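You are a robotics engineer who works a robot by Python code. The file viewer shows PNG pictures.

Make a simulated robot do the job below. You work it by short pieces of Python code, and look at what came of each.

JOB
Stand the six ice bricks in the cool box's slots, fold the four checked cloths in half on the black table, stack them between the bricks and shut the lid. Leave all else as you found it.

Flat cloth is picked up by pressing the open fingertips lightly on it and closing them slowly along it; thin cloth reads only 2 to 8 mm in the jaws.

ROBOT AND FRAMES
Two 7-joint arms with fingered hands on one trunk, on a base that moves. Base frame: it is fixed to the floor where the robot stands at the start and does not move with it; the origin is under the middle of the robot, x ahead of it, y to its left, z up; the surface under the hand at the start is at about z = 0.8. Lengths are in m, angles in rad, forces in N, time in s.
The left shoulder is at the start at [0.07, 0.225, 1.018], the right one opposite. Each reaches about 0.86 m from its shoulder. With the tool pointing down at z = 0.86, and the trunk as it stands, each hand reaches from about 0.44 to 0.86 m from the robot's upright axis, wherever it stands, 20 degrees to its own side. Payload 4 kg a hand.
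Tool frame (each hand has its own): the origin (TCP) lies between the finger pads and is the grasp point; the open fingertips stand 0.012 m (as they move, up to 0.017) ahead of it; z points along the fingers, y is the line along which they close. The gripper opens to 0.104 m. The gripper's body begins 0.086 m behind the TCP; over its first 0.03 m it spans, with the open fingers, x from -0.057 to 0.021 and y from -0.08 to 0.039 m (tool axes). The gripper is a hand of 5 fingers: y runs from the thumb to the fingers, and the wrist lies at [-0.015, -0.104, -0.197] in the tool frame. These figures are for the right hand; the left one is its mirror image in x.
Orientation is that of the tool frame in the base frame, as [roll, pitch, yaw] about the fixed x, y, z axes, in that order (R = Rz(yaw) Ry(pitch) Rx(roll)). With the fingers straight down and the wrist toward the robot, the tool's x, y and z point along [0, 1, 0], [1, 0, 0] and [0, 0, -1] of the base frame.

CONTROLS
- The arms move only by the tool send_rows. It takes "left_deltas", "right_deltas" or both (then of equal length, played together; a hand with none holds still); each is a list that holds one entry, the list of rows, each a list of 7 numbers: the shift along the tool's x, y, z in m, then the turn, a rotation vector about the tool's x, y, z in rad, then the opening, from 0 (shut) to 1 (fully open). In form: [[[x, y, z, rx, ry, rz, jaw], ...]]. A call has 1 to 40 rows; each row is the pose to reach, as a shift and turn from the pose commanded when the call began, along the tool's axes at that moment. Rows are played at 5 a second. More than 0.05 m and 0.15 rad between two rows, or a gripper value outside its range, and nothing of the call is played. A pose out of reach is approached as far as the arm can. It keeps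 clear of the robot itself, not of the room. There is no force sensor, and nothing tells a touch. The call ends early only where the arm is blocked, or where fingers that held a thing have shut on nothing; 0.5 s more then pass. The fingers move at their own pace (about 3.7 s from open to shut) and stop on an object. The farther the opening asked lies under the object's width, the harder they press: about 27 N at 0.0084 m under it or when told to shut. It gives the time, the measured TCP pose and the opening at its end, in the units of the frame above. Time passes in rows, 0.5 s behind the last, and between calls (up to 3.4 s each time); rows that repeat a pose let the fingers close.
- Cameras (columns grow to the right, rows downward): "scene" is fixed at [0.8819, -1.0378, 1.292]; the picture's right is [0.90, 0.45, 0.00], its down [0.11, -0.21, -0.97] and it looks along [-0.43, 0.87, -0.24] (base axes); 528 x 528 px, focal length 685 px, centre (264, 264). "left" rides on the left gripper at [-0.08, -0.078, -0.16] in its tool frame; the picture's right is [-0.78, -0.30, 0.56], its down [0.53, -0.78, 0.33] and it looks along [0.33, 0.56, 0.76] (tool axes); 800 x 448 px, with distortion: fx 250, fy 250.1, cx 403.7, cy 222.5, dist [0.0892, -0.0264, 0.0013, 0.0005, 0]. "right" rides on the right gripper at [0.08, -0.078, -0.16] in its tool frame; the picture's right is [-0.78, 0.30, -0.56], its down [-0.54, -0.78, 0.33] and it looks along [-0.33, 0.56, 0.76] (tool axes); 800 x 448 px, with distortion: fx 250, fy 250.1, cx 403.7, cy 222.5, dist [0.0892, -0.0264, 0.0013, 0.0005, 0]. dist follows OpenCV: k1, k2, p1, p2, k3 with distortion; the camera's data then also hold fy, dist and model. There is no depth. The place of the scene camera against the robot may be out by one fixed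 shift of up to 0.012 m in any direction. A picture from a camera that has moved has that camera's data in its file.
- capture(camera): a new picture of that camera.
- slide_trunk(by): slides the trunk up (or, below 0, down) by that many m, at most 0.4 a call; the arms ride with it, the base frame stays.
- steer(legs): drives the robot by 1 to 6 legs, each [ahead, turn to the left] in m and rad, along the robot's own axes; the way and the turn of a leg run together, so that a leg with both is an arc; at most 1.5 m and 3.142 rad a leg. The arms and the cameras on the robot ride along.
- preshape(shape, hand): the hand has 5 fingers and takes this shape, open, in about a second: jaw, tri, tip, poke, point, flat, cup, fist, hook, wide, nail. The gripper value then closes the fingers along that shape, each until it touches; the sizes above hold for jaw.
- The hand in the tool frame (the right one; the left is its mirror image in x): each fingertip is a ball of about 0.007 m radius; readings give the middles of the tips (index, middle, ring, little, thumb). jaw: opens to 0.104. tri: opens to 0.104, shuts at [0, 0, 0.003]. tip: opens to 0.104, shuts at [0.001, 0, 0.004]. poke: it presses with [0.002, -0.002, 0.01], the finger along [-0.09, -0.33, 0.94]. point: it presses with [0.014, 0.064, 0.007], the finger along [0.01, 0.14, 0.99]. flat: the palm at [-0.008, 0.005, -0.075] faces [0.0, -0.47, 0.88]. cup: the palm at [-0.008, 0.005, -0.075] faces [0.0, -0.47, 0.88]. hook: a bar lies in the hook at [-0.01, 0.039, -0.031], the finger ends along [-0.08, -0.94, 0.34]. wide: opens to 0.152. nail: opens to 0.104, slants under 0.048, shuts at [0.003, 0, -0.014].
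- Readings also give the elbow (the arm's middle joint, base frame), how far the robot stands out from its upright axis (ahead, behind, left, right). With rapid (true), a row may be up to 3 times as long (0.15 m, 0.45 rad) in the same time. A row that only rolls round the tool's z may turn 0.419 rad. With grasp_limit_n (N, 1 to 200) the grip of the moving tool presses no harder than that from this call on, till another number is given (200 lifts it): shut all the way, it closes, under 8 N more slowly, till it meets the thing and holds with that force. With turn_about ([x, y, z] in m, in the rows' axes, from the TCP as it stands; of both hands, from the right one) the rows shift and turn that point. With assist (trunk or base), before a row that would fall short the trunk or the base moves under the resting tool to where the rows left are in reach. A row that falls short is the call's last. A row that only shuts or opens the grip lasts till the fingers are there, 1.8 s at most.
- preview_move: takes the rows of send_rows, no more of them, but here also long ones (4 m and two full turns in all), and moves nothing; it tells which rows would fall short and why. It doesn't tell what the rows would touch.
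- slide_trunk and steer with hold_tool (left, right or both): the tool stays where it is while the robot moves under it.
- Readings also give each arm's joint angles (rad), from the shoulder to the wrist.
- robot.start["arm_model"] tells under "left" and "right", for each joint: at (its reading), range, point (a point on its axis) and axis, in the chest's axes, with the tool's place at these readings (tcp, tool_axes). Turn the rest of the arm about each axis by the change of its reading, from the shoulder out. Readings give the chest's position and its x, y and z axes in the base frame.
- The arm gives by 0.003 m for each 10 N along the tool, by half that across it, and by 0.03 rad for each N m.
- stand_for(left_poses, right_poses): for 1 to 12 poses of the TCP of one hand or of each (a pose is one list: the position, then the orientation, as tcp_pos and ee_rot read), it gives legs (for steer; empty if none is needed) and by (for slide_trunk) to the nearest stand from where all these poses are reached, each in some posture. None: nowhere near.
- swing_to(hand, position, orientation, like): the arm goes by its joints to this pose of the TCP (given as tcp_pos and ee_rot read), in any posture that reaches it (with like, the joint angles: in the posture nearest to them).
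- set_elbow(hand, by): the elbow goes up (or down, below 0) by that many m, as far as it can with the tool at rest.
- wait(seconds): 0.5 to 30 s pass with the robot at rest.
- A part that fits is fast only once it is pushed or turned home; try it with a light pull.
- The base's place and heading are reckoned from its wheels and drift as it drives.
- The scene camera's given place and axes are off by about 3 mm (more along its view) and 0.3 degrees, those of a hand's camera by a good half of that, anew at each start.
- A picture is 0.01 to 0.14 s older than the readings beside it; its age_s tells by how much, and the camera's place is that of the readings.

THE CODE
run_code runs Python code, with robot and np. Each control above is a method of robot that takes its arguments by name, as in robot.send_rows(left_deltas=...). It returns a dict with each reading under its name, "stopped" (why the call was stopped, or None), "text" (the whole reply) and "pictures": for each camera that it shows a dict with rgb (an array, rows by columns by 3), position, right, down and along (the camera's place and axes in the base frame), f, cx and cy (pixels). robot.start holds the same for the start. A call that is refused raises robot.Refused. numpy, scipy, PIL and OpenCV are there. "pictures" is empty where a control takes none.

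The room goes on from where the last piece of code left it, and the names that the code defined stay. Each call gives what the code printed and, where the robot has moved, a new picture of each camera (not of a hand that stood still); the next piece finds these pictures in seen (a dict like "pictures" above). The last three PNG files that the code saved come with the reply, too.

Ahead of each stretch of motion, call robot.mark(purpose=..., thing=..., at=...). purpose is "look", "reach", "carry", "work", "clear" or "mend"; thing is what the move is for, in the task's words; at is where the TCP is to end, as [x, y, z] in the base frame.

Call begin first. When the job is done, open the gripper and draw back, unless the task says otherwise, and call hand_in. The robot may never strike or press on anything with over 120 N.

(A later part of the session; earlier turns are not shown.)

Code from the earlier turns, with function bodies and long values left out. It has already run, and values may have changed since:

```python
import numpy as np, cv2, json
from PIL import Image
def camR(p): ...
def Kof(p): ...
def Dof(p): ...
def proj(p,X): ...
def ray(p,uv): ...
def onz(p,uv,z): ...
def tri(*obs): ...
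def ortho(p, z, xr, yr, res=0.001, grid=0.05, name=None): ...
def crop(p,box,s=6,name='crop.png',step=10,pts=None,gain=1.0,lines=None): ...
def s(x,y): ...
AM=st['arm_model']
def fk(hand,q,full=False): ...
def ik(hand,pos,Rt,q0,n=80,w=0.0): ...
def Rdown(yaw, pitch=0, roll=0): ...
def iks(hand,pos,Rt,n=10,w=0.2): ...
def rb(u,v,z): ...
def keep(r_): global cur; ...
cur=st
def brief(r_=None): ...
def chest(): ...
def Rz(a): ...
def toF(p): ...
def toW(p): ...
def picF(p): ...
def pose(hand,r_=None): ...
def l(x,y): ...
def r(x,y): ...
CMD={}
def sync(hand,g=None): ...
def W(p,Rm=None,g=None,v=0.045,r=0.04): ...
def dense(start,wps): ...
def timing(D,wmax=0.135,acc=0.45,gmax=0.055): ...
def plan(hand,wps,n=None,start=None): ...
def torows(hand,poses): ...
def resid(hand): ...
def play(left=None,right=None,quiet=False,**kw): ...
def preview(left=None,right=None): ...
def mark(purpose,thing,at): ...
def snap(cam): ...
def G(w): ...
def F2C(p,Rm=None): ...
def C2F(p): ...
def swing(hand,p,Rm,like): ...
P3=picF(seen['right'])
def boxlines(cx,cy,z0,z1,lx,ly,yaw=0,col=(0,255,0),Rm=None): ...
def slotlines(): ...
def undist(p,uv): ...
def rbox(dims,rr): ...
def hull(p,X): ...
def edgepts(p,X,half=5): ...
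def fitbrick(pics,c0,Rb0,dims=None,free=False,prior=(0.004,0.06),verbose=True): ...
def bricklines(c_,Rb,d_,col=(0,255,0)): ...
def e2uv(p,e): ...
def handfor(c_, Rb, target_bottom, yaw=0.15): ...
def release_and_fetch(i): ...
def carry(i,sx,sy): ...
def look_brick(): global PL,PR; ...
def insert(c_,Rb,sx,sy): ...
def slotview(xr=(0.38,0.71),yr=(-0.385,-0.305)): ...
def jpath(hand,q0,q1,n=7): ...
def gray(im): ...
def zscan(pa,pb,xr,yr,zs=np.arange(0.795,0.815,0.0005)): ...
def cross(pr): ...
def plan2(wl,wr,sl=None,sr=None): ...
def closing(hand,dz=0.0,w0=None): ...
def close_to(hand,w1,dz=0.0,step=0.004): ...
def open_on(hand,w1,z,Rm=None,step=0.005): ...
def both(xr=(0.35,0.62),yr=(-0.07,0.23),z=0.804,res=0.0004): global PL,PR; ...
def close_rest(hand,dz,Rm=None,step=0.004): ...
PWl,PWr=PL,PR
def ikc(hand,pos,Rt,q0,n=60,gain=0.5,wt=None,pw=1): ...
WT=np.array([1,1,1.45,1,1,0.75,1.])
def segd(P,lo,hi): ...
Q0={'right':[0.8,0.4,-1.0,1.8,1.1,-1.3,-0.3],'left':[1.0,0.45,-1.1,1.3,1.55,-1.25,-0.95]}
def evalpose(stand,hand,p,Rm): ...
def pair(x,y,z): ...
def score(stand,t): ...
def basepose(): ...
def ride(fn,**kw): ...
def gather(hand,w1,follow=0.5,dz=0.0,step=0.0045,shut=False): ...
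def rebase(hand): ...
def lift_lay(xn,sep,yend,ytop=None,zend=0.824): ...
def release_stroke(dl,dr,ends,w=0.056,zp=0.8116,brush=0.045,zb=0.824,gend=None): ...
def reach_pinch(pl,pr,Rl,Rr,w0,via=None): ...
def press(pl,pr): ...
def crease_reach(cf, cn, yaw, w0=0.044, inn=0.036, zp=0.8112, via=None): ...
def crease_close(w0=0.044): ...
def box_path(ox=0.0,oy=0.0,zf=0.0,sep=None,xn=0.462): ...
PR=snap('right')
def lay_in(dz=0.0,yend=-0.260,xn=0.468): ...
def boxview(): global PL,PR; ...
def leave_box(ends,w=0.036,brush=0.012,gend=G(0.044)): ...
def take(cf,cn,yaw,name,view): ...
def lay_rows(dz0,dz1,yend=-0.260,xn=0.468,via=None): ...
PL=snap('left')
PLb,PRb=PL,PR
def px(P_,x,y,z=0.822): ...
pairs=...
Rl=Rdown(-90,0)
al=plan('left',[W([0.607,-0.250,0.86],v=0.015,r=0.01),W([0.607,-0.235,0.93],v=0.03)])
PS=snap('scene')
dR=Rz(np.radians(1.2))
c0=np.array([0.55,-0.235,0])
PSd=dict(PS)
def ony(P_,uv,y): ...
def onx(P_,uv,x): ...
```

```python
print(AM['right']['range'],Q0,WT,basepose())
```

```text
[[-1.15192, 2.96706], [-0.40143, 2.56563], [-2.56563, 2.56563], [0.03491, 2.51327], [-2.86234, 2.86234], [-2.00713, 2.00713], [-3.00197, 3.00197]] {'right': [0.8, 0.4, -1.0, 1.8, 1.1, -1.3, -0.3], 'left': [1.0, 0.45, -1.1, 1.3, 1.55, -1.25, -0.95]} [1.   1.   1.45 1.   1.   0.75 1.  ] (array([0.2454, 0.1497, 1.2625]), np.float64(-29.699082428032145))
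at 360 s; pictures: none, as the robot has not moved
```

```python
HG=np.array([0.712,-0.235,0.876]); RT,NT=0.327,0.026
def lidax(al_): a=np.radians(al_); return np.array([-np.cos(a),0,np.sin(a)]),np.array([np.sin(a),0,np.cos(a)])
def tabpose(al_,phi,slip,rt=None,dy=0.0):
    r,n=lidax(al_); p=HG+(rt or RT)*r+NT*n+[0,dy,0]
    r2,n2=lidax(al_+slip); f=np.radians(phi)
    z=-r2*np.cos(f)-np.array([0,1.,0])*np.sin(f); y=n2; x=np.cross(y,z)
    return p,np.stack([x,y,z],1)
def track(hand,poses,q0,gain=0.15):
    q=np.array(q0); out=[]
    for p,Rm in poses:
        q,e,pts=ikc(hand,*F2C(p,Rm),q,14,gain,WT); out.append((q.copy(),e,C2F(pts[3]),C2F(pts[5])))
    return out
for phi in(0,20,35):
  for s0,s1 in((-10,15),):
    als=np.linspace(98,0,15); ps=[tabpose(a,phi,s0+(s1-s0)*(98-a)/98) for a in als]
    q0,e,_=ikc('right',*F2C(*ps[0]),Q0['right'],60,0.7,WT)
    tr=track('right',ps,q0,0.3); print('phi',phi)
    for a,t in list(zip(als,tr))[::2]: print(round(a),np.round(t[0],2),round(t[1],4),np.round(t[2],2),np.round(t[3],2))
print(np.round(cur['right_joint angles'],2))
```

```text
phi 0
98 [ 1.36  0.31 -0.78  1.36  0.96 -1.56  0.25] 0.0 [ 0.43 -0.31  1.21] [ 0.67 -0.25  1.39]
84 [ 1.23  0.59 -0.73  1.85  1.   -1.48  0.43] 0.0 [ 0.34 -0.36  1.18] [ 0.56 -0.25  1.37]
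70 [ 1.    0.9  -0.62  2.24  1.   -1.28  0.56] 0.0 [ 0.24 -0.39  1.16] [ 0.45 -0.25  1.33]
56 [ 0.45  1.32 -0.34  2.49  0.81 -0.79  0.75] 0.0155 [ 0.09 -0.38  1.19] [ 0.36 -0.26  1.27]
42 [ 0.74  1.82 -1.25  2.49 -0.84 -0.45  2.17] 0.0782 [ 0.   -0.34  1.31] [ 0.28 -0.29  1.18]
28 [ 0.31  1.75 -1.39  2.48 -1.69 -0.92  2.6 ] 0.0 [ 0.02 -0.36  1.3 ] [ 0.21 -0.25  1.08]
14 [-0.05  1.5  -1.28  2.16 -2.   -1.25  2.68] 0.0 [ 0.04 -0.37  1.22] [ 0.18 -0.25  0.97]
0 [-0.14  1.18 -1.21  1.73 -2.22 -1.46  2.82] 0.0 [ 0.04 -0.33  1.12] [ 0.17 -0.25  0.85]
phi 20
98 [ 1.36  0.24 -0.85  1.46  0.65 -1.66  0.2 ] 0.0 [ 0.44 -0.29  1.21] [ 0.67 -0.18  1.38]
84 [ 1.24  0.48 -0.81  1.94  0.67 -1.68  0.38] 0.0 [ 0.37 -0.34  1.18] [ 0.56 -0.18  1.37]
70 [ 1.06  0.74 -0.73  2.34  0.62 -1.6   0.55] 0.0 [ 0.29 -0.38  1.15] [ 0.45 -0.18  1.33]
56 [ 0.61  1.06 -0.53  2.49  0.4  -1.33  0.71] 0.0816 [ 0.15 -0.38  1.13] [ 0.39 -0.22  1.25]
42 [ 0.18  1.79 -0.81  2.49 -0.63 -1.02  1.69] 0.1795 [ 0.04 -0.36  1.32] [ 0.29 -0.28  1.16]
28 [-0.    1.59 -1.2   2.49 -1.42 -1.2   1.95] 0.0512 [ 0.04 -0.37  1.25] [ 0.22 -0.21  1.06]
14 [-0.24  1.36 -1.16  2.25 -1.82 -1.37  2.18] 0.0 [ 0.03 -0.35  1.17] [ 0.18 -0.18  0.97]
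0 [-0.27  1.07 -1.12  1.82 -2.06 -1.52  2.44] 0.0 [ 0.02 -0.31  1.09] [ 0.17 -0.18  0.85]
phi 35
98 [ 1.32  0.17 -0.89  1.52  0.38 -1.74  0.1 ] 0.0 [ 0.45 -0.27  1.19] [ 0.67 -0.13  1.36]
84 [ 1.21  0.38 -0.86  1.98  0.36 -1.82  0.26] 0.0 [ 0.4  -0.32  1.16] [ 0.57 -0.13  1.35]
70 [ 1.03  0.58 -0.81  2.38  0.27 -1.82  0.39] 0.0 [ 0.33 -0.35  1.13] [ 0.46 -0.13  1.31]
56 [ 0.64  0.8  -0.71  2.49  0.01 -1.67  0.49] 0.0886 [ 0.22 -0.36  1.08] [ 0.42 -0.17  1.23]
42 [-0.19  1.27 -0.51  2.49 -0.65 -1.28  1.  ] 0.1798 [ 0.04 -0.35  1.15] [ 0.31 -0.21  1.1 ]
28 [-0.53  1.24 -0.67  2.49 -1.42 -1.22  1.49] 0.0567 [ 0.   -0.32  1.15] [ 0.23 -0.15  1.03]
14 [-0.51  1.12 -0.86  2.27 -1.83 -1.36  1.89] 0.0 [-0.01 -0.3   1.12] [ 0.2  -0.13  0.96]
0 [-0.37  0.92 -1.    1.84 -2.02 -1.56  2.2 ] 0.0 [ 0.01 -0.27  1.06] [ 0.19 -0.13  0.85]
[ 0.76  1.11 -0.91  1.92  1.87 -1.5  -1.41]
at 360 s; pictures: none, as the robot has not moved
```

```python
c_,h_=basepose()
def standof(d,t,dz=0):
    h0=np.radians(h_); 
    if abs(t)<1e-6: dx,dy=d,0
    else: Rr_=d/t; dx,dy=Rr_*np.sin(t),Rr_*(1-np.cos(t))
    c=c_+Rz(h0)@[dx,dy,dz]; return c,h0+t
def arc_eval(stand,phi,s0,s1,hand='right',verbose=False,dy=0.0):
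    c,h=stand; Rb=Rz(h); rg=np.array(AM[hand]['range']); q=np.array(Q0[hand]); res=[]; 
    for i,a in enumerate(np.linspace(98,0,15)):
        p,Rm=tabpose(a,phi,s0+(s1-s0)*(98-a)/98,dy=dy)
        qn,e,pts=ikc(hand,Rb.T@(p-c),Rb.T@Rm,q,40 if i==0 else 12,0.7 if i==0 else 0.3,WT)
        mg=np.minimum(qn-rg[:,0],rg[:,1]-qn); mg[3]=min(qn[3]-0.45,rg[3,1]-qn[3])
        if e>0.002: return -1,0
        res.append((mg.min(),0 if i==0 else np.abs(qn-q).max())); q=qn
        if verbose and i%2==0: print(round(a),np.round(q,2),np.round(Rb@pts[3]+c,2),np.round(Rb@pts[5]+c,2))
    res=np.array(res); return res[:,0].min(),res[:,1].max()
out=[]
for d in(-0.08,-0.12,-0.16,-0.2):
  for t in(0,0.25,-0.25):
    for dz in(0,-0.12,0.1):
      for phi in(0,15):
        m,s=arc_eval(standof(d,t,dz),phi,-18,18)
        if m>0: out.append((round(m,2),round(s,2),d,t,dz,phi))
for o in sorted(out,reverse=True)[:20]: print(o)
```

```text
(np.float64(0.38), np.float64(0.35), -0.12, 0, 0.1, 0)
(np.float64(0.34), np.float64(0.33), -0.16, 0.25, 0.1, 0)
(np.float64(0.32), np.float64(0.38), -0.2, 0.25, 0.1, 15)
(np.float64(0.28), np.float64(0.32), -0.12, 0, 0.1, 15)
(np.float64(0.26), np.float64(0.31), -0.08, 0, 0.1, 0)
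(np.float64(0.24), np.float64(0.32), -0.16, 0.25, 0.1, 15)
(np.float64(0.23), np.float64(0.44), -0.12, 0.25, 0.1, 0)
(np.float64(0.23), np.float64(0.39), -0.12, 0, 0, 0)
(np.float64(0.21), np.float64(0.36), -0.08, -0.25, 0.1, 15)
(np.float64(0.2), np.float64(0.42), -0.08, -0.25, 0.1, 0)
(np.float64(0.19), np.float64(0.47), -0.16, 0.25, 0, 0)
(np.float64(0.18), np.float64(0.42), -0.2, 0.25, 0, 15)
(np.float64(0.16), np.float64(0.39), -0.08, -0.25, 0, 15)
(np.float64(0.16), np.float64(0.31), -0.08, 0, 0.1, 15)
(np.float64(0.15), np.float64(0.45), -0.16, 0, 0.1, 15)
(np.float64(0.13), np.float64(0.47), -0.08, 0.25, 0.1, 0)
(np.float64(0.12), np.float64(0.46), -0.2, 0.25, 0.1, 0)
(np.float64(0.12), np.float64(0.36), -0.12, 0.25, 0.1, 15)
(np.float64(0.11), np.float64(0.48), -0.08, 0, 0, 0)
(np.float64(0.11), np.float64(0.34), -0.12, 0, 0, 15)
at 360 s; pictures: none, as the robot has not moved
```

```python
for st_ in((-0.12,0,0.1),(-0.12,0,0.0),(-0.11,0,0.14)):
    print(st_,standof(*st_)); print(arc_eval(standof(*st_),0,-16,16,verbose=True))
print({k:v for k,v in cur.items() if 'trunk' in k or 'stand' in k or 'chest' in k})
print(robot.start['text'][:2500])
```

```text
(-0.12, 0, 0.1) (array([0.1412, 0.2091, 1.3625]), np.float64(-0.5183467731903528))
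98 [ 1.28  0.07 -0.57  0.78  0.73 -1.16 -0.17] [ 0.36 -0.19  1.28] [ 0.65 -0.25  1.38]
84 [ 1.02  0.39 -0.62  1.43  0.8  -1.15  0.07] [ 0.27 -0.26  1.22] [ 0.55 -0.25  1.36]
70 [ 0.8   0.69 -0.63  1.83  0.82 -0.94  0.24] [ 0.16 -0.29  1.19] [ 0.44 -0.25  1.32]
56 [ 0.45  0.94 -0.53  2.07  0.69 -0.59  0.39] [ 0.05 -0.3   1.19] [ 0.35 -0.25  1.26]
42 [-0.06  1.   -0.28  2.13  0.4  -0.19  0.51] [-0.04 -0.26  1.18] [ 0.27 -0.25  1.18]
28 [-0.37  0.86 -0.16  1.98  0.3   0.25  0.4 ] [-0.08 -0.21  1.15] [ 0.21 -0.25  1.08]
14 [-0.36  0.77 -0.29  1.66  0.31  0.72  0.29] [-0.08 -0.18  1.13] [ 0.18 -0.25  0.97]
0 [-0.17  0.6  -0.47  1.14  0.27  1.2   0.28] [-0.02 -0.16  1.09] [ 0.17 -0.25  0.86]
(np.float64(0.330947985217742), np.float64(0.3790515810702827))
(-0.12, 0, 0.0) (array([0.1412, 0.2091, 1.2625]), np.float64(-0.5183467731903528))
98 [ 1.47  0.02 -0.48  0.67  0.7  -1.29 -0.19] [ 0.38 -0.18  1.25] [ 0.65 -0.25  1.38]
84 [ 1.21  0.34 -0.56  1.38  0.84 -1.34  0.07] [ 0.3  -0.26  1.17] [ 0.55 -0.25  1.36]
70 [ 1.01  0.66 -0.58  1.82  0.92 -1.16  0.26] [ 0.2  -0.31  1.13] [ 0.44 -0.25  1.32]
56 [ 0.69  0.96 -0.49  2.13  0.88 -0.83  0.39] [ 0.08 -0.32  1.12] [ 0.35 -0.25  1.26]
42 [ 0.09  1.15 -0.21  2.28  0.58 -0.38  0.6 ] [-0.03 -0.3   1.13] [ 0.27 -0.25  1.18]
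28 [-0.43  0.98  0.05  2.23  0.36  0.03  0.52] [-0.1  -0.23  1.09] [ 0.21 -0.25  1.08]
14 [-0.53  0.83 -0.04  1.99  0.31  0.48  0.38] [-0.11 -0.19  1.06] [ 0.18 -0.25  0.97]
0 [-0.38  0.73 -0.27  1.61  0.31  0.92  0.28] [-0.08 -0.17  1.03] [ 0.17 -0.25  0.86]
(np.float64(0.21971647532928423), np.float64(0.42156618452226235))
(-0.11, 0, 0.14) (array([0.1498, 0.2042, 1.4025]), np.float64(-0.5183467731903528))
98 [ 1.19  0.11 -0.62  0.87  0.74 -1.11 -0.13] [ 0.36 -0.2   1.29] [ 0.65 -0.25  1.38]
84 [ 0.94  0.42 -0.66  1.48  0.78 -1.08  0.1 ] [ 0.26 -0.26  1.24] [ 0.55 -0.25  1.36]
70 [ 0.71  0.71 -0.65  1.85  0.76 -0.86  0.26] [ 0.15 -0.29  1.22] [ 0.44 -0.25  1.32]
56 [ 0.35  0.93 -0.54  2.05  0.59 -0.5   0.41] [ 0.05 -0.29  1.22] [ 0.35 -0.25  1.26]
42 [-0.13  0.94 -0.3   2.07  0.34 -0.1   0.48] [-0.04 -0.25  1.2 ] [ 0.27 -0.25  1.18]
28 [-0.37  0.82 -0.22  1.88  0.29  0.35  0.35] [-0.07 -0.2   1.18] [ 0.21 -0.25  1.08]
14 [-0.32  0.73 -0.37  1.51  0.3   0.83  0.26] [-0.06 -0.18  1.16] [ 0.18 -0.25  0.97]
0 [-0.09  0.52 -0.52  0.89  0.23  1.35  0.3 ] [ 0.02 -0.16  1.11] [ 0.17 -0.25  0.86]
(np.float64(0.4179409363920767), np.float64(0.3585308640942455))
{'trunk travel left (down, up)': [-0.758, 0.182], 'stands out': [0.58, 0.27, 0.31, 0.59], 'chest position': [1.3334, -0.1088, 1.2625], 'chest axes': [[-0.6984, -0.7157, -0.0001], [0.7157, -0.6984, 0.0002], [-0.0002, 0.0, 1.0]]}
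clock: 0.0
left_tcp_pos: [0.5777, -0.0817, 1.2]
left_ee_rot: [-3.142, 0.0, 1.571]
left_gripper_width: 0.1036
left_shape: jaw
left_fingertips: [[-0.006, 0.0574, 0.0027], [0.0116, 0.0592, 0.0041], [0.0275, 0.06, -0.0002], [0.0426, 0.0567, -0.0188], [0.0004, -0.059, 0.0013]]
left_joint angles: [2.267, -0.216, -1.374, 0.565, -1.702, 1.712, -2.363]
left_elbow: [0.312, 0.135, 1.225]
right_tcp_pos: [0.3631, -0.4905, 1.2498]
right_ee_rot: [-3.14, 0.0, 1.573]
right_gripper_width: 0.1036
right_shape: jaw
right_fingertips: [[0.006, 0.0579, 0.003], [-0.0118, 0.0595, 0.0048], [-0.0281, 0.0589, -0.0002], [-0.0433, 0.0566, -0.0187], [-0.0002, -0.0585, 0.0021]]
right_joint angles: [0.209, 2.224, 0.45, 1.223, 2.147, -1.696, -0.024]
right_elbow: [0.044, -0.482, 1.224]
trunk travel left (down, up): [-0.513, 0.427]
robot x, y, heading: [0.0009, 0.0011, -0.009]
stands out: [0.65, 0.27, 0.31, 0.56]
chest position: [0.0002, -0.0002, 1.0175]
chest axes: [[1.0, 0.0, -0.0002], [0.0, 1.0, 0.0002], [0.0002, -0.0002, 1.0]]
at 360 s; pictures: none, as the robot has not moved
```

```python
for st_ in((0,0,0.12),(0,0,0.16),(-0.06,0,0.15),(-0.09,0,0.14)):
  for dy in(0,-0.012):
    for phi in (0,-10):
      print(st_,dy,phi,arc_eval(standof(*st_),phi,-14,16,dy=dy))
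print(arc_eval(standof(0,0,0.16),0,-10,16,verbose=True))
```

```text
(0, 0, 0.12) 0 0 (np.float64(0.07748651972543863), np.float64(0.4386471653195034))
(0, 0, 0.12) 0 -10 (np.float64(0.17201797381724404), np.float64(0.44848355477478125))
(0, 0, 0.12) -0.012 0 (np.float64(0.10494677947363762), np.float64(0.434063026983989))
(0, 0, 0.12) -0.012 -10 (np.float64(0.20236264641734136), np.float64(0.45888912337411136))
(0, 0, 0.16) 0 0 (np.float64(0.15168464697549844), np.float64(0.3717749181431328))
(0, 0, 0.16) 0 -10 (np.float64(0.2427811750055353), np.float64(0.3962077525674892))
(0, 0, 0.16) -0.012 0 (np.float64(0.1775338380213185), np.float64(0.37865708135708065))
(0, 0, 0.16) -0.012 -10 (np.float64(0.2717245170364171), np.float64(0.40792697159994784))
(-0.06, 0, 0.15) 0 0 (np.float64(0.29589602128531967), np.float64(0.363481317813221))
(-0.06, 0, 0.15) 0 -10 (np.float64(0.34490828950364233), np.float64(0.39308721595355456))
(-0.06, 0, 0.15) -0.012 0 (np.float64(0.3233743323151428), np.float64(0.3714184876664146))
(-0.06, 0, 0.15) -0.012 -10 (np.float64(0.29839804535202546), np.float64(0.40724861162709314))
(-0.09, 0, 0.14) 0 0 (np.float64(0.36152186604477965), np.float64(0.3522781066630577))
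(-0.09, 0, 0.14) 0 -10 (np.float64(0.3580139972562277), np.float64(0.382228922117388))
(-0.09, 0, 0.14) -0.012 0 (np.float64(0.39000679430349594), np.float64(0.360191813937607))
(-0.09, 0, 0.14) -0.012 -10 (np.float64(0.30939069162074523), np.float64(0.39651890391023004))
98 [ 1.05  0.35 -0.83  1.44  0.8  -1.31  0.24] [ 0.39 -0.31  1.28] [ 0.67 -0.25  1.39]
84 [ 0.85  0.63 -0.78  1.9   0.76 -1.21  0.4 ] [ 0.29 -0.35  1.25] [ 0.56 -0.25  1.37]
70 [ 0.54  0.91 -0.67  2.22  0.63 -0.94  0.53] [ 0.18 -0.36  1.25] [ 0.45 -0.25  1.33]
56 [-0.05  1.12 -0.4   2.37  0.24 -0.52  0.76] [ 0.06 -0.34  1.27] [ 0.36 -0.25  1.27]
42 [-0.66  0.89 -0.01  2.29 -0.04 -0.04  0.7 ] [-0.03 -0.25  1.25] [ 0.28 -0.25  1.19]
28 [-0.78  0.7  -0.01  2.01  0.05  0.47  0.42] [-0.05 -0.18  1.23] [ 0.21 -0.25  1.09]
14 [-0.63  0.67 -0.23  1.58  0.19  0.97  0.23] [-0.03 -0.19  1.2 ] [ 0.18 -0.25  0.97]
0 [-0.3   0.51 -0.46  0.91  0.19  1.51  0.22] [ 0.06 -0.18  1.14] [ 0.17 -0.25  0.86]
(np.float64(0.14479736649134178), np.float64(0.38475721699230025))
at 360 s; pictures: none, as the robot has not moved
```

```python
mark('reach','lid',CMD['right'][0]+[0,0,0.16])
ride(robot.slide_trunk,by=0.16)
for h in CMD: print(h,CMD[h][0],pose(h)[0])
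boxview()
```

```text
base [0.2456 0.1493 1.4232] -29.7 [] [(array([ 0.5,  0.1, -3. ]), array([0.21, 0.11, 0.21])), (array([-1. , -0.4, -0.7]), array([0.21, 0.17, 0.12]))] 362.8
left [ 0.6072 -0.2354  1.0907] [ 0.6077 -0.2353  1.0877]
right [ 0.4502 -0.2504  1.1207] [ 0.4492 -0.2508  1.12  ]
at 363 s; pictures: scene, right, left, o.png
```

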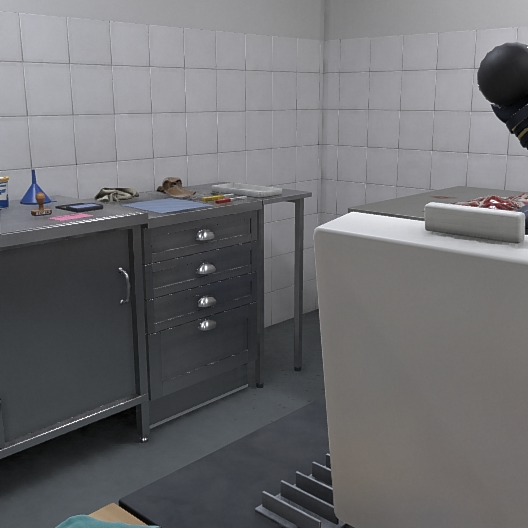

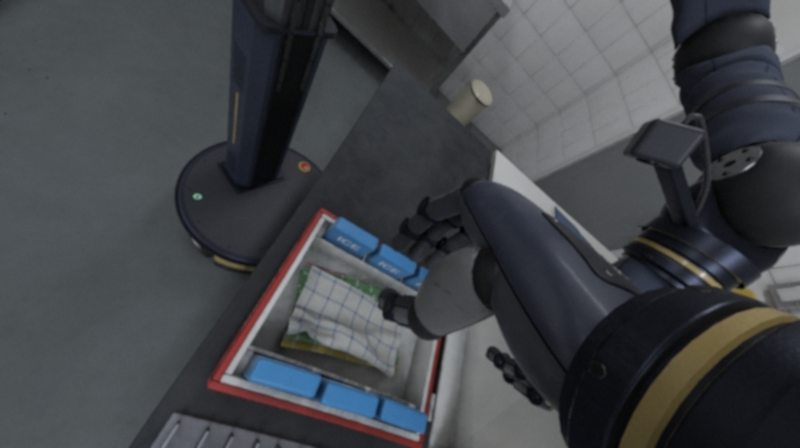

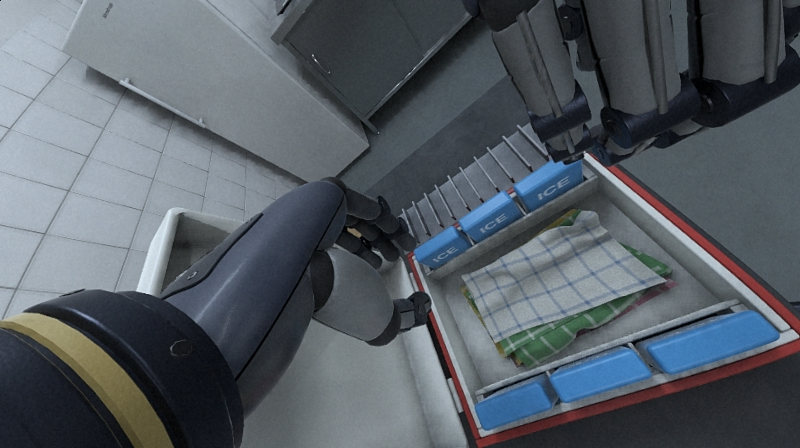

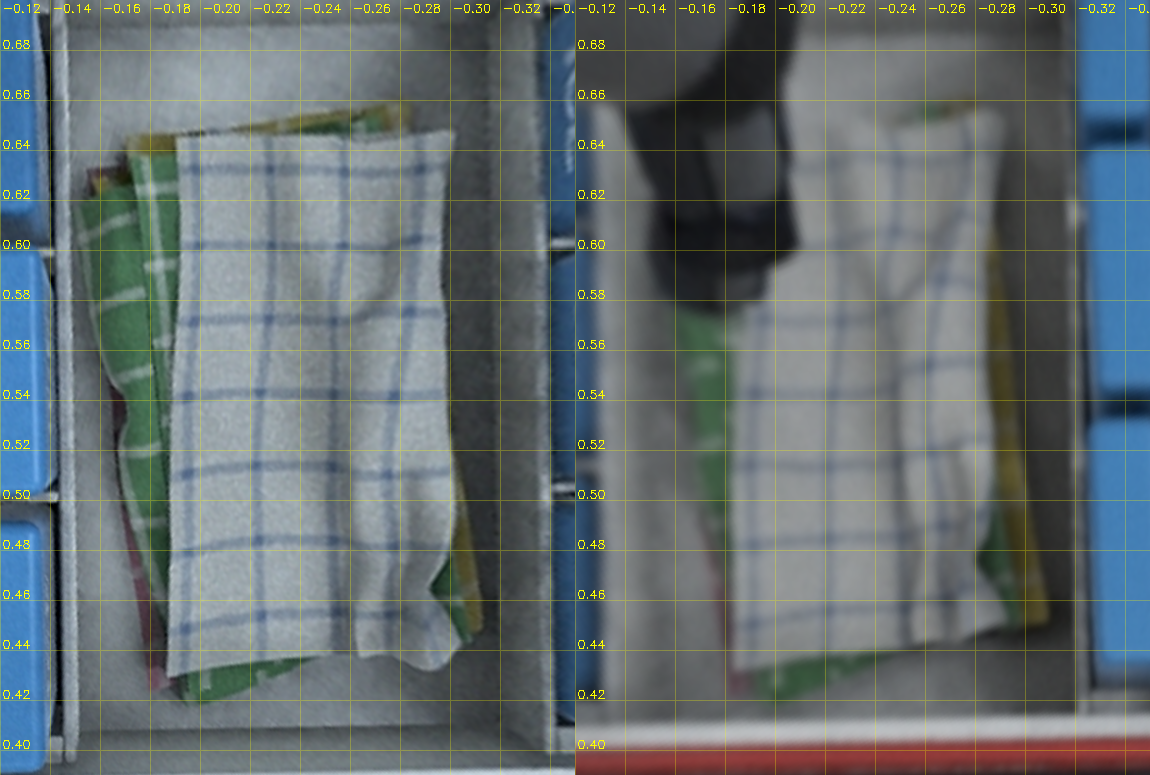

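```python
PS=snap('scene'); PL2,PR2=PL,PR
q=cur['right_joint angles']; pts=fk('right',q,True)[2]; print([np.round(C2F(x),3) for x in pts[4:]])
p,Rm=pose('right'); w=p+Rm@[-0.015,-0.104,-0.197]; print(w,proj(PS,w),proj(PSd,w))
a=crop(PS,(460,30,528,160),6,None,gain=2)
b=crop(PL,(130,190,260,320),6,None,gain=1.0)
Image.fromarray(np.hstack([a,b])).save('c.png')
a=crop(PL,(400,330,500,448),7,None,gain=1.4); b=crop(PR,(390,330,470,448),7,None,gain=1.4)
Image.fromarray(np.hstack([a,b])).save('c2.png')
crop(PLb,(0,50,100,150),7,'c3.png',gain=1.2);
```

```text
[array([ 0.257, -0.392,  1.312]), array([ 0.465, -0.355,  1.317]), array([ 0.465, -0.322,  1.273])]
[ 0.465  -0.3554  1.3166] [[526.035   72.7365]] [[526.2911  73.0174]]
at 363 s; pictures: c.png, c2.png, c3.png
```

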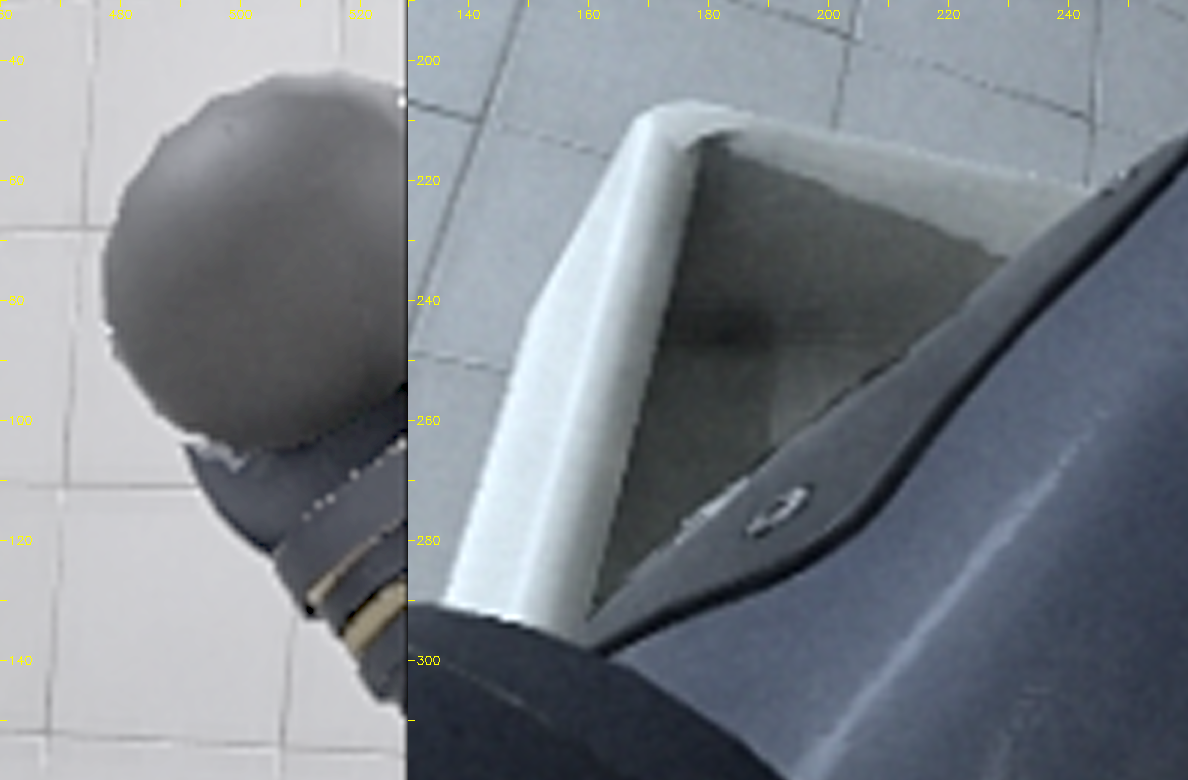

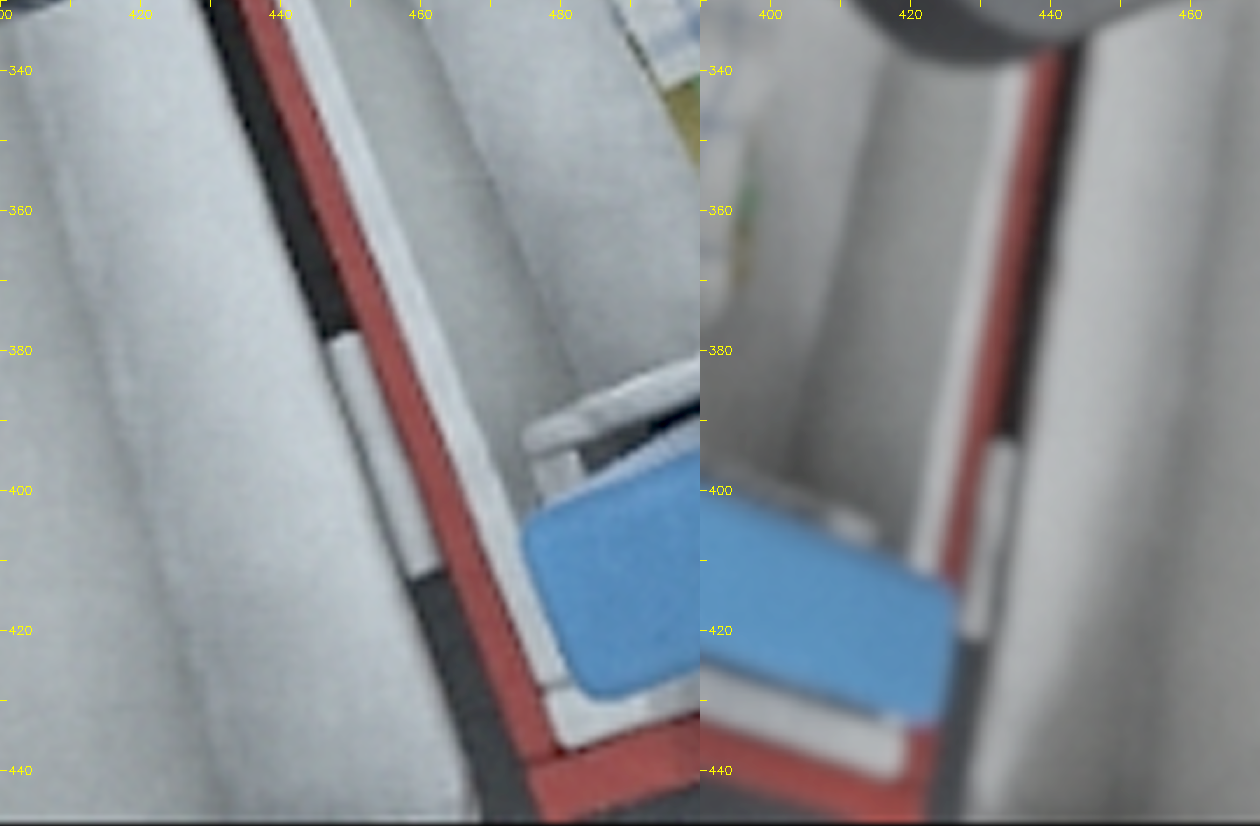

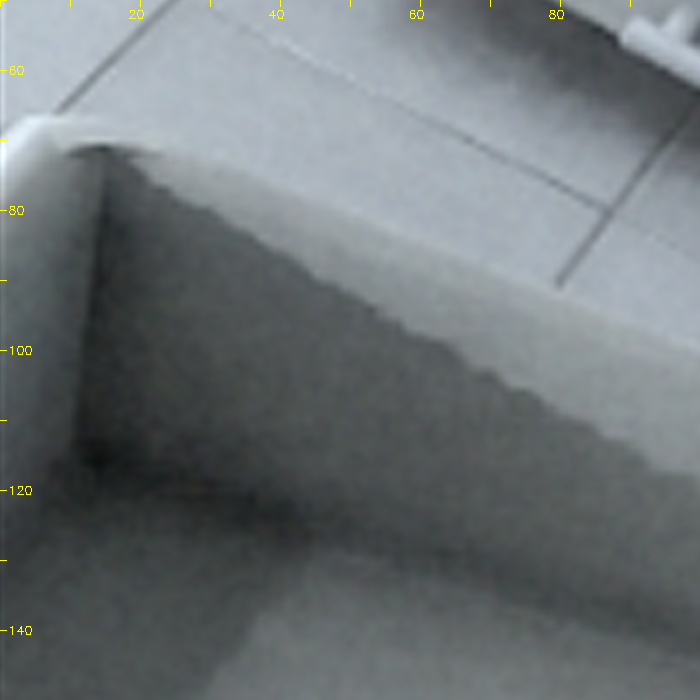

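```python
print('inner rim corner',tri((PL2,(178,214)),(PLb,(15,71))))
print('outer rim corner',tri((PL2,(170,207.5)),(PLb,(3,67))))
print('inside deep corner',tri((PL2,(190,246)),(PLb,(12,116))))
for z in(0.868,0.872,0.876):
    print(z,'hinge L',onz(PL2,(449,378),z),onz(PL2,(461,411.5),z),'hinge R',onz(PR2,(433,393),z),onz(PR2,(429,421),z))
print('white rim corners',onz(PL2,(480.5,437),0.872),onz(PR2,(419,441),0.872))
Image.fromarray(np.hstack([ortho(P_,0.872,(0.36,0.76),(-0.40,-0.07),0.0006,0.02) for P_ in(PL2,PR2)])).save('o.png')
# scene camera shifted so that the wrist ball matches
PSc=dict(PSd); d_=(w-PSd['position'])@PSd['along']; PSc['position']=PSd['position']+PSd['right']*(526.3-509.5)/685*d_
print(PSc['position'],proj(PSc,w))
print('corner by left+scene',tri((PL2,(170,207.5)),(PSc,(349,211.5))), tri((PL2,(150,243)),(PSc,(314,228))))
```

```text
inner rim corner (array([ 0.7613, -0.3569,  1.1823]), [array([ 1.1, -0.7]), array([-1.3,  0.5])])
outer rim corner (array([ 0.7645, -0.3618,  1.1891]), [array([-1.4,  0.9]), array([ 1.5, -0.8])])
inside deep corner (array([ 0.7762, -0.3307,  1.1679]), [array([-4.7,  3.6]), array([ 6.1, -3. ])])
0.868 hinge L [ 0.7135 -0.1694  0.868 ] [ 0.713  -0.1324  0.868 ] hinge R [ 0.7151 -0.2913  0.868 ] [ 0.7174 -0.3286  0.868 ]
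0.872 hinge L [ 0.7115 -0.1693  0.872 ] [ 0.7111 -0.1327  0.872 ] hinge R [ 0.7117 -0.2916  0.872 ] [ 0.714  -0.3286  0.872 ]
0.876 hinge L [ 0.7095 -0.1692  0.876 ] [ 0.7091 -0.133   0.876 ] hinge R [ 0.7084 -0.292   0.876 ] [ 0.7106 -0.3286  0.876 ]
white rim corners [ 0.6978 -0.1054  0.872 ] [ 0.7018 -0.3557  0.872 ]
[ 1.249  -0.0187  1.292 ] [[509.4852  73.0169]]
corner by left+scene (array([ 0.7614, -0.3612,  1.1913]), [array([-3.2, -1.5]), array([0.6, 2.6])]) (array([ 0.8147, -0.3579,  1.1847]), [array([-3. , -1.2]), array([0.7, 2.8])])
at 363 s; pictures: o.png
```

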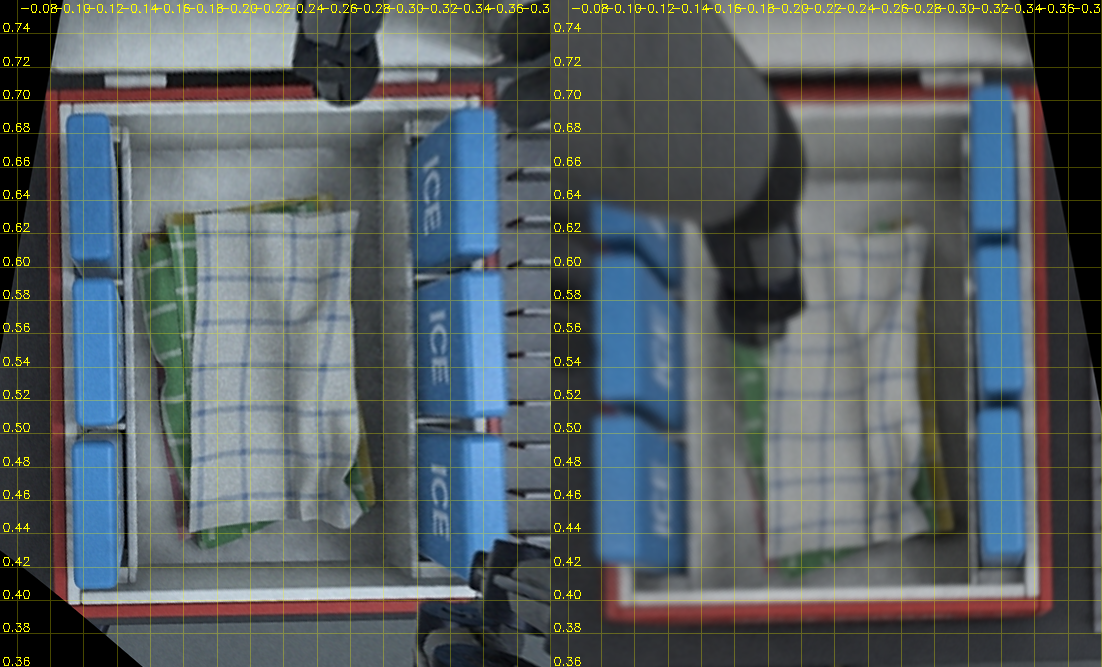

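```python
BY=Rz(np.radians(1.1)); HG=np.array([0.714,-0.2305,0.872]); A0=98.5
def lidax(al_): a=np.radians(al_); return BY@np.array([-np.cos(a),0,np.sin(a)]),BY@np.array([np.sin(a),0,np.cos(a)])
YB=BY@np.array([0,1.,0])
def L2F(r_,n_,y_,al_=A0): r,n=lidax(al_); return HG+r_*r+n_*n+y_*YB
def F2L(p,al_=A0): r,n=lidax(al_); d=np.array(p)-HG; return np.array([d@r,d@n,d@YB])
from scipy.optimize import least_squares
def res(x):
    R_,D_,n1,n0,hw,h,dx,dz=x; P_=dict(PSc); P_['position']=PSc['position']+dx*PSc['right']+[0,0,dz]
    ob=[((R_,0,-0.133),(349,211.5)),((R_,D_,-0.133),(313.5,228.5)),((R_,n1,-hw),(424.5,230)),((R_,n1,hw),(519,243)),((R_+h,n1,-hw),(424,204)),((R_+h,n1,hw),(519.5,213.5)),((R_+h,n0,hw),(525,211)),((R_+h,n0,-hw),(430,201))]
    e=[proj(P_,L2F(*a))[0]-b for a,b in ob]
    q=proj(P_,np.array([L2F(R_,D_,0.0),L2F(R_,D_,0.06)])); t=(528-q[0,0])/(q[1,0]-q[0,0]); e.append([q[0,1]+t*(q[1,1]-q[0,1])-262,0])
    return np.r_[np.ravel(e),(R_-0.3215)/0.001,dx/0.005,dz/0.003]
s_=least_squares(res,[0.3215,0.052,0.03,0.02,0.04,0.022,0,0]); print(np.round(s_.x,4),np.round(s_.fun,1))
```

```text
[ 0.3219  0.0509  0.0352  0.0289  0.0351  0.0244  0.002  -0.0062] [-4.6 -3.1 -4.5 -3.5  2.   5.   1.2  5.5  1.9 -0.7  1.8  0.4  0.   0.3
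  0.2  0.  -3.7  0.   0.4  0.4 -2.1]
at 363 s; pictures: none, as the robot has not moved
```

```python
RT,NT,YT=0.337,0.030,0.002
def tabpose(al_,slip,phi=-5,rt=None,nt=None):
    p=L2F(rt or RT,nt or NT,YT,al_); r2,n2=lidax(al_+slip); f=np.radians(phi)
    z=-r2*np.cos(f)-YB*np.sin(f); return p,np.stack([np.cross(n2,z),n2,z],1)
slipf=lambda a:-8+(16+8)*(A0-a)/A0
pg,Rg=tabpose(A0,slipf(A0)); pre=pg-Rg[:,2]*0.055; print(pg,pre)
p=CMD['left'][0]; q=CMD['right'][0]
wl=[W([0.595,-0.08,1.09],None,G(0.06),r=0.05),W([0.56,0.10,1.08],None,G(0.09))]
wr=[W([0.52,-0.26,1.23],Rdown(60),r=0.06),W([0.68,-0.24,1.285],Rdown(15),G(0.046),r=0.05),W(pre,Rg)]
al,ar=plan2(wl,wr)
for a,b in zip(al,ar): print(np.round(a[0],3),np.round(b[0],3),round(np.degrees(np.arctan2(b[1][1,1],b[1][0,1]))))
arc=[(*tabpose(a,slipf(a)),0.0) for a in np.linspace(A0,-1,22)]
r_=preview(al,ar+arc)
```

```text
[ 0.7934 -0.227   1.2009] [ 0.794  -0.2318  1.2557]
[ 0.606 -0.225  1.091] [ 0.456 -0.251  1.129] 88
[ 0.605 -0.204  1.091] [ 0.469 -0.253  1.15 ] 82
[ 0.603 -0.179  1.09 ] [ 0.486 -0.255  1.177] 75
[ 0.601 -0.154  1.09 ] [ 0.505 -0.257  1.203] 67
[ 0.599 -0.129  1.09 ] [ 0.528 -0.257  1.224] 59
[ 0.596 -0.103  1.09 ] [ 0.55  -0.256  1.238] 52
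[ 0.593 -0.078  1.089] [ 0.576 -0.253  1.249] 44
[ 0.589 -0.051  1.088] [ 0.603 -0.25   1.259] 37
[ 0.584 -0.024  1.087] [ 0.63  -0.246  1.268] 29
[0.579 0.003 1.085] [ 0.657 -0.243  1.275] 22
[0.573 0.031 1.084] [ 0.685 -0.24   1.278] 14
[0.568 0.058 1.082] [ 0.729 -0.236  1.272] 9
[0.564 0.08  1.081] [ 0.764 -0.234  1.263] 5
[0.561 0.095 1.08 ] [ 0.785 -0.232  1.258] 2
[0.56 0.1  1.08] [ 0.794 -0.232  1.256] 1
every row is in reach
left fingertips at the last pose, as now bent (base frame): [[1.186, -0.39, 1.075], [1.181, -0.406, 1.075], [1.176, -0.422, 1.078], [1.17, -0.436, 1.091], [1.23, -0.407, 1.076]]
right fingertips at the last pose, as now bent (base frame): [[0.933, -0.148, 0.917], [0.916, -0.145, 0.916], [0.899, -0.14, 0.918], [0.887, -0.126, 0.923], [0.929, -0.134, 0.875]]
at 363 s; pictures: scene
```

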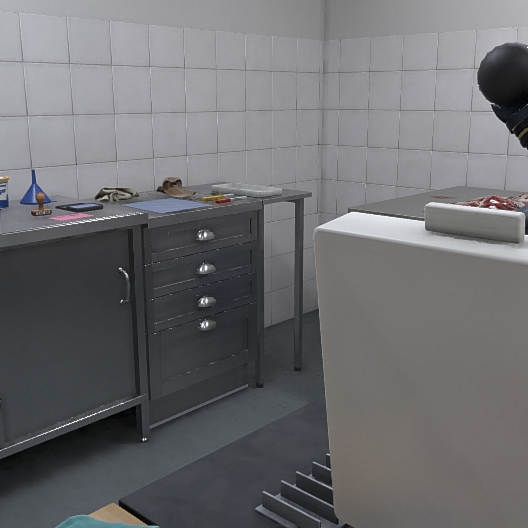

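```python
mark('reach','lid',pre); play(left=al,right=ar)
PL=snap('left'); PR=snap('right'); PS=snap('scene')
def tablines(al_=A0,n0=0.026,n1=0.034,r0=0.322,r1=0.345,hw=0.035):
    P=lambda r,n,y:L2F(r,n,y,al_)
    ls=[(P(r1,n,-hw),P(r1,n,hw)) for n in(n0,n1)]+[(P(r0,n,y),P(r1,n,y)) for n in(n0,n1) for y in(-hw,hw)]+[(P(r0,n0,-hw),P(r0,n0,hw))]
    ls+=[(P(r0,n,-0.133),P(r0,n,0.133),(255,0,0)) for n in(0,0.052)]+[(P(r0,0,y),P(r0,0.052,y),(255,0,0)) for y in(-0.133,0.133)]
    return ls
crop(PR,(220,130,560,448),3,'c.png',lines=tablines());
crop(PL,(80,30,260,200),6,'c2.png',lines=tablines());
crop(PS,(380,90,528,270),5,'c3.png',gain=1.4);
```

```text
left 15 rows; at [0.5599 0.1002 1.0791] resid [-0.1  0.2 -0.9] [0.21 0.11 0.09] open 0.088 q [ 1.04  1.11 -1.71  2.5   0.6  -0.84  0.56] elbow [0.68 0.49 1.34] t 366.4
right 15 rows; at [ 0.7932 -0.2323  1.2556] resid [-0.8 -0.5 -0.1] [-0.19  0.1  -0.03] open 0.046 q [ 1.31  0.39 -1.03  1.32  1.12 -1.28  0.28] elbow [ 0.4  -0.33  1.35] t 366.4
at 366 s; pictures: scene, right, left, c.png, c2.png, c3.png
```

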